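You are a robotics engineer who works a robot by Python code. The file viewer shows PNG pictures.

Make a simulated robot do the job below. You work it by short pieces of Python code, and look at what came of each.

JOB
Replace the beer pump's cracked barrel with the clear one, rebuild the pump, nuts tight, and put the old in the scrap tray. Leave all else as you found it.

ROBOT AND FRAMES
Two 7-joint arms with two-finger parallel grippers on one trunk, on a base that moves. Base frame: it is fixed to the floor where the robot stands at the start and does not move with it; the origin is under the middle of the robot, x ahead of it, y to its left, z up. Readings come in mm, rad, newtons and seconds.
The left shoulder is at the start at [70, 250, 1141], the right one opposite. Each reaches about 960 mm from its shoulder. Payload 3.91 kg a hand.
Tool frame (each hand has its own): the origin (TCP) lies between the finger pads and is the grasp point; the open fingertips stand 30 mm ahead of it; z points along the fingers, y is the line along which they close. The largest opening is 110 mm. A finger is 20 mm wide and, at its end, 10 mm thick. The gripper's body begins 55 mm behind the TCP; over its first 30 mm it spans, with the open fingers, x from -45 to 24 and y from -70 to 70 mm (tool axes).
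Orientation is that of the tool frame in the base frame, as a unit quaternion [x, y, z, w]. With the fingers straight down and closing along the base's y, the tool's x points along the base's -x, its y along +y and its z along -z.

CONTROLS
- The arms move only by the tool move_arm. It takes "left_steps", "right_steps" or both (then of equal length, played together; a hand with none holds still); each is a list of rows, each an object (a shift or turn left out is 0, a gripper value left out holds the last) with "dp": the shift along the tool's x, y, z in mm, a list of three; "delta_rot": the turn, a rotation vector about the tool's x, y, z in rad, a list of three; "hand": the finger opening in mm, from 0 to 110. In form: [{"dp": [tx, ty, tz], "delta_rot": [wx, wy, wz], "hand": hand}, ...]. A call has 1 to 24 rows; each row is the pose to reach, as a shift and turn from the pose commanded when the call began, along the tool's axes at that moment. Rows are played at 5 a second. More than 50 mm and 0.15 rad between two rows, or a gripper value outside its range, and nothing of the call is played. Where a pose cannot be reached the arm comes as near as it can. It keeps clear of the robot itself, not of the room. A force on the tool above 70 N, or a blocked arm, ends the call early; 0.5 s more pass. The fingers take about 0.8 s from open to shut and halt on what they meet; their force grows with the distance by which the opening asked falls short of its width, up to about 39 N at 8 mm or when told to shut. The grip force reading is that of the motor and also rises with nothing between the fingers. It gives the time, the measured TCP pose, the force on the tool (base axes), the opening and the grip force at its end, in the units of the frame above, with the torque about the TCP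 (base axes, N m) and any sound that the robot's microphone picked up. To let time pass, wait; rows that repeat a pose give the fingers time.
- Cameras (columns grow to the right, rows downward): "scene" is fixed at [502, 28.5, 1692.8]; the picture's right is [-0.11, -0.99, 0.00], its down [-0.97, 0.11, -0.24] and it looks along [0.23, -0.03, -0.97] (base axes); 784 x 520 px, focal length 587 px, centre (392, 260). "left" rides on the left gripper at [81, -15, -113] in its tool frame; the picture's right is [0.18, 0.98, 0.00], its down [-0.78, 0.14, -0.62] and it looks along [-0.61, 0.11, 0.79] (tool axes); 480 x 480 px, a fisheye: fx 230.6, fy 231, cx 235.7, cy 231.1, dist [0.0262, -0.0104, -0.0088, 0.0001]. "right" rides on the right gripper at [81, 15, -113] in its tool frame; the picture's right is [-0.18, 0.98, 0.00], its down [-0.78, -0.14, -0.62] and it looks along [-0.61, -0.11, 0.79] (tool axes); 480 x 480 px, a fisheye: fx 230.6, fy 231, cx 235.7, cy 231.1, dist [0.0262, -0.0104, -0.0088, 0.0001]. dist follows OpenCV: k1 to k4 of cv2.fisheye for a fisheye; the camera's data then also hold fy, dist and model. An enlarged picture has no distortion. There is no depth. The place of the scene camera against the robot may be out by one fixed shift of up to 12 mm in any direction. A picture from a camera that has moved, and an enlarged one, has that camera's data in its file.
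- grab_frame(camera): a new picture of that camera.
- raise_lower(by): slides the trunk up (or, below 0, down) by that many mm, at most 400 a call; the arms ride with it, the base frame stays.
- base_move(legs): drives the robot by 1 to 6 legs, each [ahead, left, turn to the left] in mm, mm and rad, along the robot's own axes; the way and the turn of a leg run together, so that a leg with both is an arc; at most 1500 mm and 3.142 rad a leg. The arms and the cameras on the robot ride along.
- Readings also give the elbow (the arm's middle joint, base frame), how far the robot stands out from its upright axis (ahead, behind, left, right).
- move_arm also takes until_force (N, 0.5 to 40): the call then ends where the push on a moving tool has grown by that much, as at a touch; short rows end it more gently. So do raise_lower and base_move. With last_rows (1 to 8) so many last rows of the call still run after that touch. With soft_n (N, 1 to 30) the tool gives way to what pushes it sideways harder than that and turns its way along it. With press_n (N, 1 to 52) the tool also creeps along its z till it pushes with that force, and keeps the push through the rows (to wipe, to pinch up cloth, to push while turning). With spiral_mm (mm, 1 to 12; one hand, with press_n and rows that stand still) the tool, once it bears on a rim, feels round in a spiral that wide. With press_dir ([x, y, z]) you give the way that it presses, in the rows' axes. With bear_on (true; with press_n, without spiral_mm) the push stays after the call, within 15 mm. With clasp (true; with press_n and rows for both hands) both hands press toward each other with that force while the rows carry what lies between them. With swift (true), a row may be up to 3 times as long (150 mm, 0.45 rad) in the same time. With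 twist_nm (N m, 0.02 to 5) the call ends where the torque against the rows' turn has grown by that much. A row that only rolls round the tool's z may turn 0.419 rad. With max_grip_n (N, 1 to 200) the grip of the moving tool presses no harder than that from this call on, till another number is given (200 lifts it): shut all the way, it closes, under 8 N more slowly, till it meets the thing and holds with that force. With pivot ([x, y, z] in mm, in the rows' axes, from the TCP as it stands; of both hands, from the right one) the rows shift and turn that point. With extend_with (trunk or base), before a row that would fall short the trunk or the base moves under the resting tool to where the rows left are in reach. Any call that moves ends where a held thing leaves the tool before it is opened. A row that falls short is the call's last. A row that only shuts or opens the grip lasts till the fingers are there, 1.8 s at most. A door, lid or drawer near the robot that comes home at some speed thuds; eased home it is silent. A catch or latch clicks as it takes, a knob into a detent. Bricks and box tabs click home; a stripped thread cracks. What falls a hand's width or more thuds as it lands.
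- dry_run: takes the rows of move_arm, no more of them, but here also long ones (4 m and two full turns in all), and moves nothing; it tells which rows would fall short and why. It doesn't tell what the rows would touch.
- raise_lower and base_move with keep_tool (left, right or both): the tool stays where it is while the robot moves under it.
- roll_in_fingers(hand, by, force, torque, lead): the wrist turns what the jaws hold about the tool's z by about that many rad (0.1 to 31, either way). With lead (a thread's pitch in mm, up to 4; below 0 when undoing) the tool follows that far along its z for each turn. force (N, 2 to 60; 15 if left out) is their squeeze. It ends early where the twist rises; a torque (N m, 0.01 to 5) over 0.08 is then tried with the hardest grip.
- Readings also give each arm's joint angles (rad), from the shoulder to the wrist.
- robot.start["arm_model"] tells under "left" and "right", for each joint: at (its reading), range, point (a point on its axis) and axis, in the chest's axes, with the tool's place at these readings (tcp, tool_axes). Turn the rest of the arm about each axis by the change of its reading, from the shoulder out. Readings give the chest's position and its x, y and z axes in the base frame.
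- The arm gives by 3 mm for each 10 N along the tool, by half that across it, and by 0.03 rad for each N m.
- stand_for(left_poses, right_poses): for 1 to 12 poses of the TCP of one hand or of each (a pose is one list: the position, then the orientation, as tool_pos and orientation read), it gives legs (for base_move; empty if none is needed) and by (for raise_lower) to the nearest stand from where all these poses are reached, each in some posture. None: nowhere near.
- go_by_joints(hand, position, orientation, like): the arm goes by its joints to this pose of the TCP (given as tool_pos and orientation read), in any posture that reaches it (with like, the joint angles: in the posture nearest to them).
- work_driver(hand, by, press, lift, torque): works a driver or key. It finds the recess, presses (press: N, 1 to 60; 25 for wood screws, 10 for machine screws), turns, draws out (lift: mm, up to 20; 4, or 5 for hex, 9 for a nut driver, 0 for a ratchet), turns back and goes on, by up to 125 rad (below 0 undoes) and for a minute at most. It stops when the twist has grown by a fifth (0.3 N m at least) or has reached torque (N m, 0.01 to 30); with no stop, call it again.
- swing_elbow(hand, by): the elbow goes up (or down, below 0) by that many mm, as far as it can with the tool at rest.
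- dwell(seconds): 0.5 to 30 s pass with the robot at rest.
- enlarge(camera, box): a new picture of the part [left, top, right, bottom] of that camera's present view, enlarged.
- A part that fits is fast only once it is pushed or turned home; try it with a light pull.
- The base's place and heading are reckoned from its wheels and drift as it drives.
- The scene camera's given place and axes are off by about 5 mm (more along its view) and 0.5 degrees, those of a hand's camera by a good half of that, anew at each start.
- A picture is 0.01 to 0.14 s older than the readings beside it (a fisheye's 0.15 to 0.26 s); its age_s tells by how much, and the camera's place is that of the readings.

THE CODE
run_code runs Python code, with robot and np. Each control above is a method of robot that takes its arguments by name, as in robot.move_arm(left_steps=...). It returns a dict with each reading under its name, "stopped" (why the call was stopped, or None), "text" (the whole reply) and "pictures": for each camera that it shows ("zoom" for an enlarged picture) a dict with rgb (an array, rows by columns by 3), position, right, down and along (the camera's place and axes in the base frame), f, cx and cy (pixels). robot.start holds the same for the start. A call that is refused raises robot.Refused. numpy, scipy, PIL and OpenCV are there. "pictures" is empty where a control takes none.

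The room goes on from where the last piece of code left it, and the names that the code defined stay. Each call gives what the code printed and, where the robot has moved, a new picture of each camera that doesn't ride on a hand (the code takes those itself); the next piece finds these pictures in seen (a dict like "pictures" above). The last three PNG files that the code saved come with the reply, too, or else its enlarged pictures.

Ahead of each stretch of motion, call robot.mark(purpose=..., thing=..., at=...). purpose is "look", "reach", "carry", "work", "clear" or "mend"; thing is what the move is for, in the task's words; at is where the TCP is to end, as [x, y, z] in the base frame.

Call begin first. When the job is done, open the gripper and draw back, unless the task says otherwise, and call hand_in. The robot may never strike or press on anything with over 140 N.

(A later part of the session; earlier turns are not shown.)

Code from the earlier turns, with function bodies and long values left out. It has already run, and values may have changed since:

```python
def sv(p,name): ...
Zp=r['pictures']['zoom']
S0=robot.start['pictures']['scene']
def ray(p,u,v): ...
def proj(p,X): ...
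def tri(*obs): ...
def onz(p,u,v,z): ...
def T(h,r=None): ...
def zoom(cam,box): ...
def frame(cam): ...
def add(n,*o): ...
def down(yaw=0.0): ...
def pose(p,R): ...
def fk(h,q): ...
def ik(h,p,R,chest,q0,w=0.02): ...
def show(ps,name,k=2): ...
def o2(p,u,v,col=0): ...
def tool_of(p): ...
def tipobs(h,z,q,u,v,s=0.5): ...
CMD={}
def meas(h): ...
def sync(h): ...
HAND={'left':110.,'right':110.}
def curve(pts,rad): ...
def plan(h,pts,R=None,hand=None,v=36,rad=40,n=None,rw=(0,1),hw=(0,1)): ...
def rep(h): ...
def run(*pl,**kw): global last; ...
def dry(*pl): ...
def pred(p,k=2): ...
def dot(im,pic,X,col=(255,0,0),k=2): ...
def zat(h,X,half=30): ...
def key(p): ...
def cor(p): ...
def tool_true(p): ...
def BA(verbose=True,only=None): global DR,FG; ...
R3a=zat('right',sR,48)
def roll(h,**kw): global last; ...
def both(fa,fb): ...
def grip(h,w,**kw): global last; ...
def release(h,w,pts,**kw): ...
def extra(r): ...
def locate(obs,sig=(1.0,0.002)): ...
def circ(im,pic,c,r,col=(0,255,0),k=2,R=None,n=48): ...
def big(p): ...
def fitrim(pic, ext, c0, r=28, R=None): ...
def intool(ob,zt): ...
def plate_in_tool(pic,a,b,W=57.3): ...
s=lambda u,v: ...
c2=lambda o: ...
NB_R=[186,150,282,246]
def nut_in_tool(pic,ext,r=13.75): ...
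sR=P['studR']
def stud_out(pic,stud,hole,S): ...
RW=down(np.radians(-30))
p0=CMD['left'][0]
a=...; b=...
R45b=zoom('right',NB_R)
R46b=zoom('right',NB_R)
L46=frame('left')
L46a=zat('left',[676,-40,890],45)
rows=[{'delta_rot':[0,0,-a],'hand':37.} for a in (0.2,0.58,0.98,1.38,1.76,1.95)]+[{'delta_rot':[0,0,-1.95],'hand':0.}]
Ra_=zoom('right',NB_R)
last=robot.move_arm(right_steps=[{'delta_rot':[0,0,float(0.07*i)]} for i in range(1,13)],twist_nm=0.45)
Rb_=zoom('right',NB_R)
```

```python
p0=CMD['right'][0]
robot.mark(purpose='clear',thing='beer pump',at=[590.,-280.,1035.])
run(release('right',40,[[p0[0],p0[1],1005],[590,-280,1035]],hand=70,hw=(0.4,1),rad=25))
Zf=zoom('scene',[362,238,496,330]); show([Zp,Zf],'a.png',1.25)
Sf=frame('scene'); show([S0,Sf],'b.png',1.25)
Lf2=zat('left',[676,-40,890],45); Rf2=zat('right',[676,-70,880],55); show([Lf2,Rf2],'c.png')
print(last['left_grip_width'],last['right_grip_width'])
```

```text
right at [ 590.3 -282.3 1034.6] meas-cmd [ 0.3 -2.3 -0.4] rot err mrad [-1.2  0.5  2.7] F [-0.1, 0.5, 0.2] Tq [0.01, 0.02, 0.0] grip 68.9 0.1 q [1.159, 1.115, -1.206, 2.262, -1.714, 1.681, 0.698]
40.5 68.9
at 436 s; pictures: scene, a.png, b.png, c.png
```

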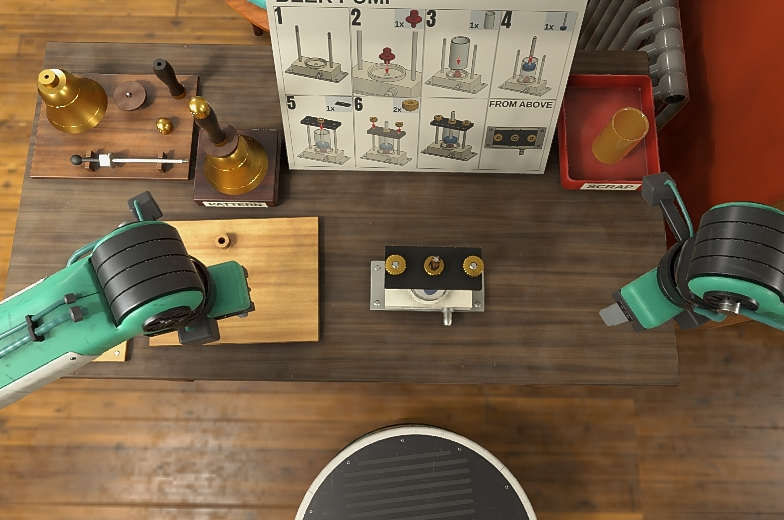

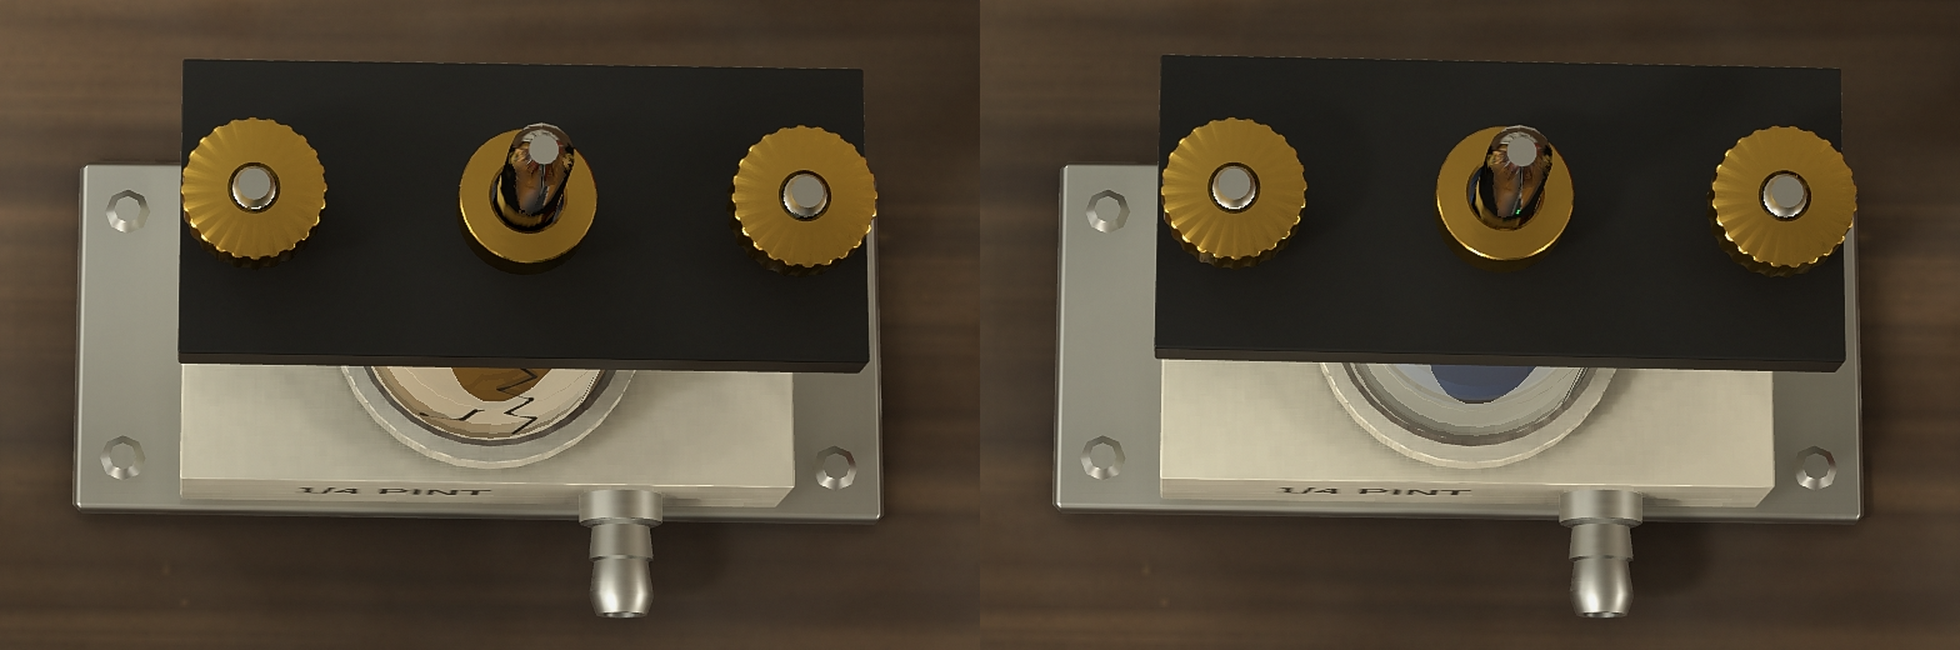

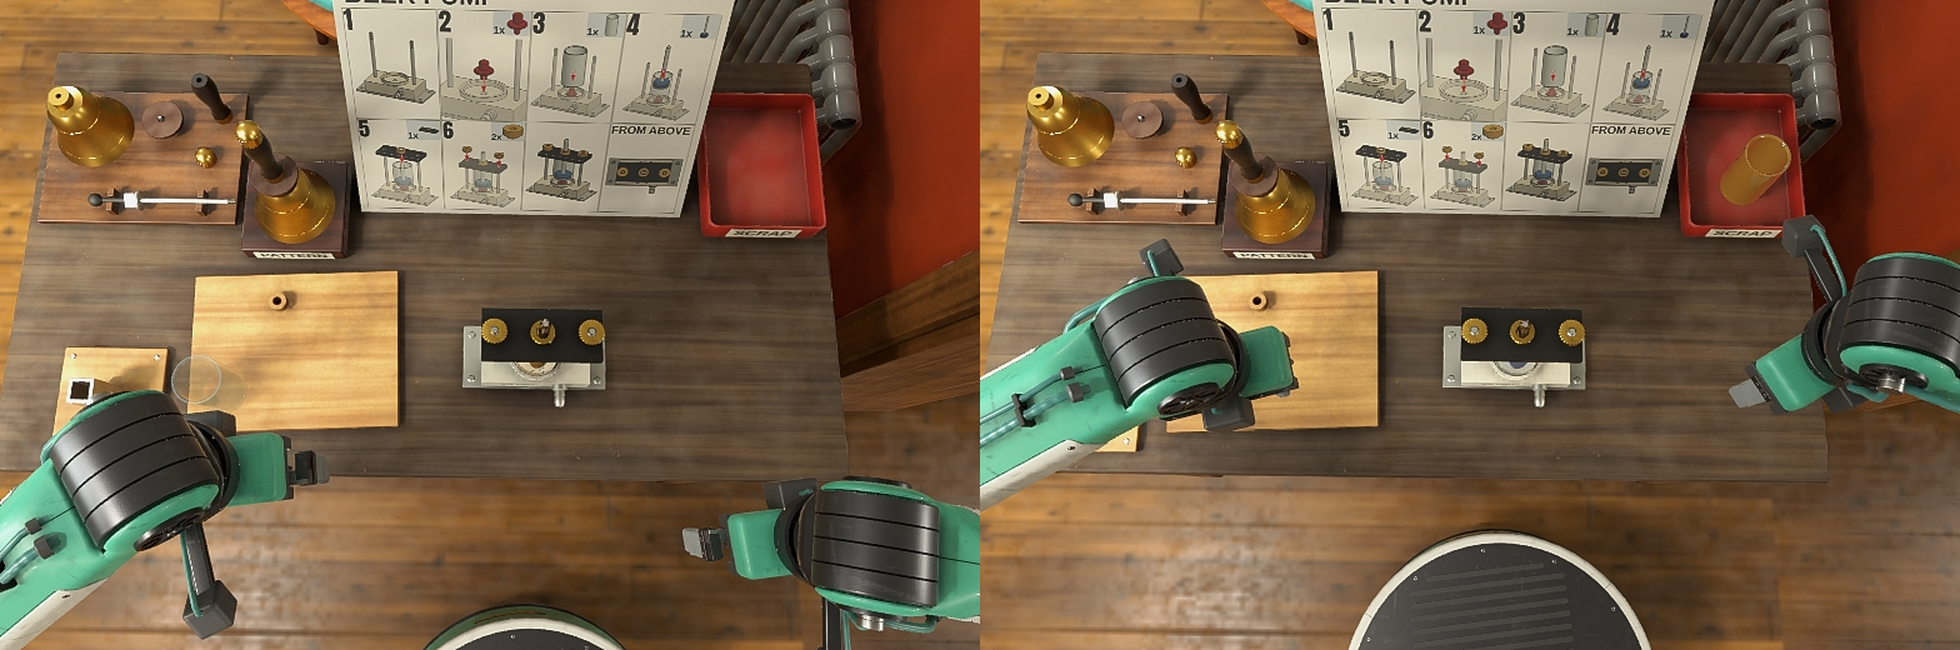

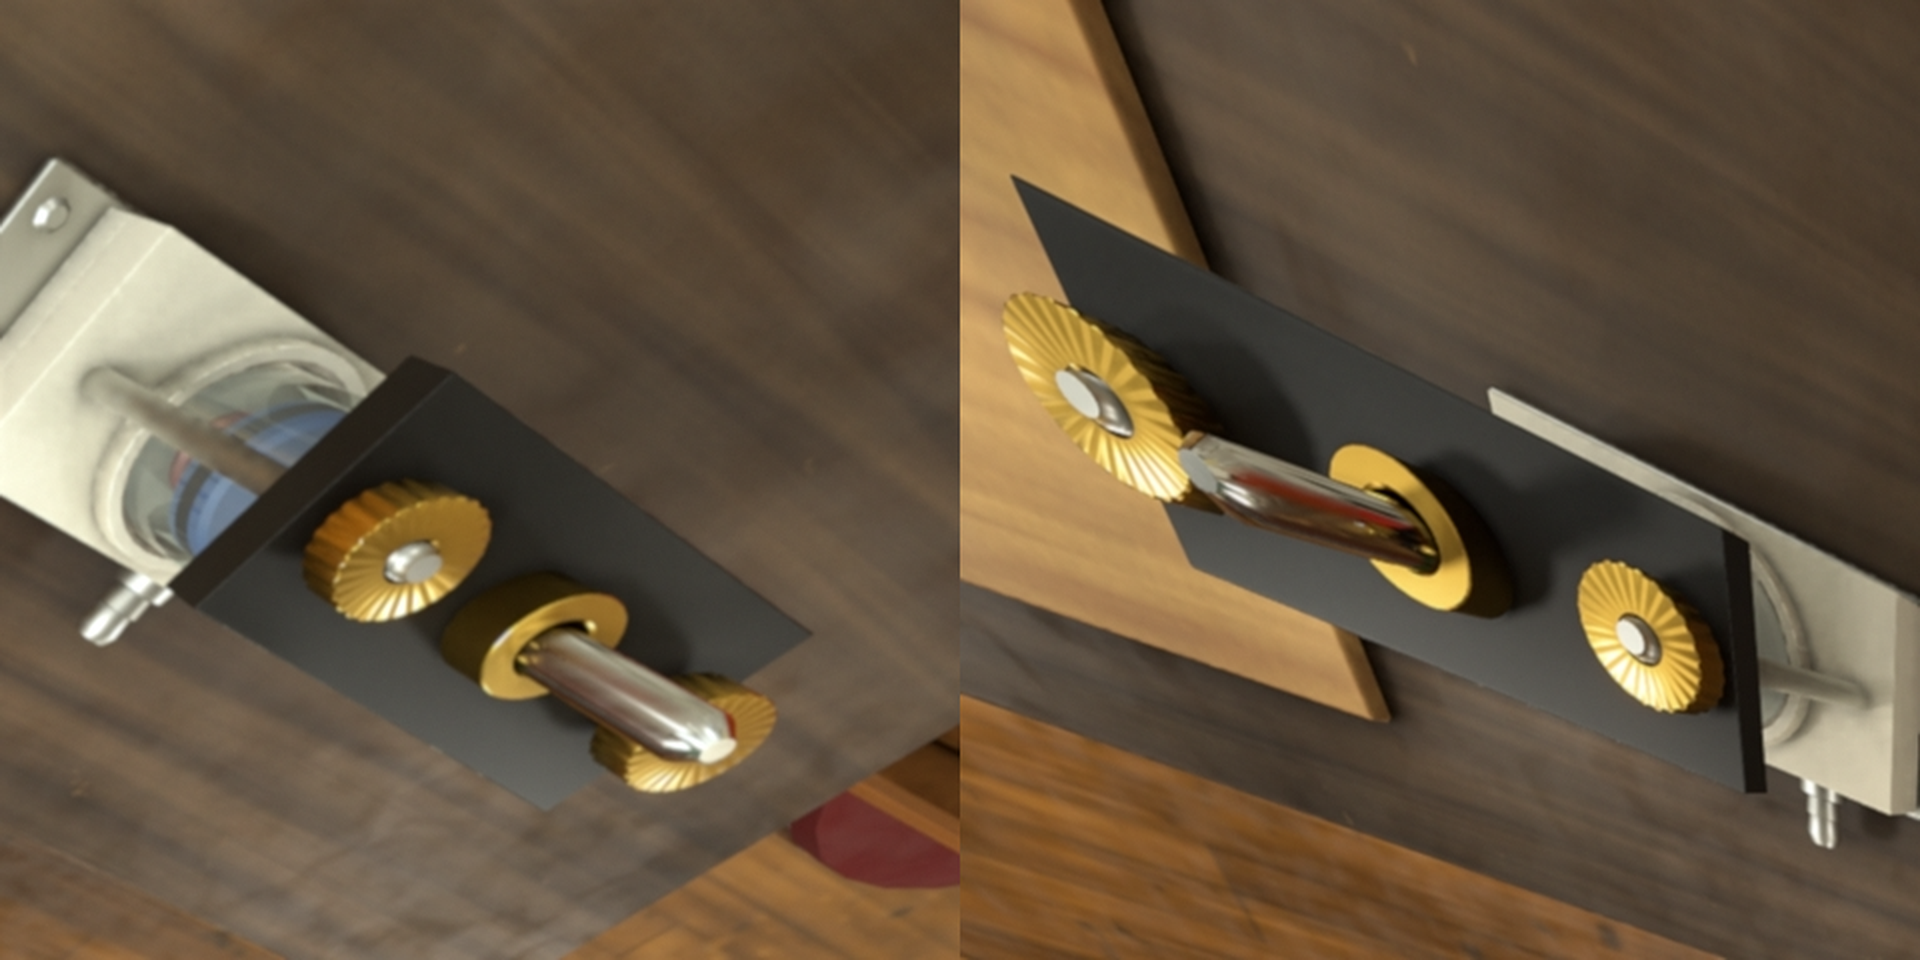

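Request:
hand_in()

```text
Handed in.
```

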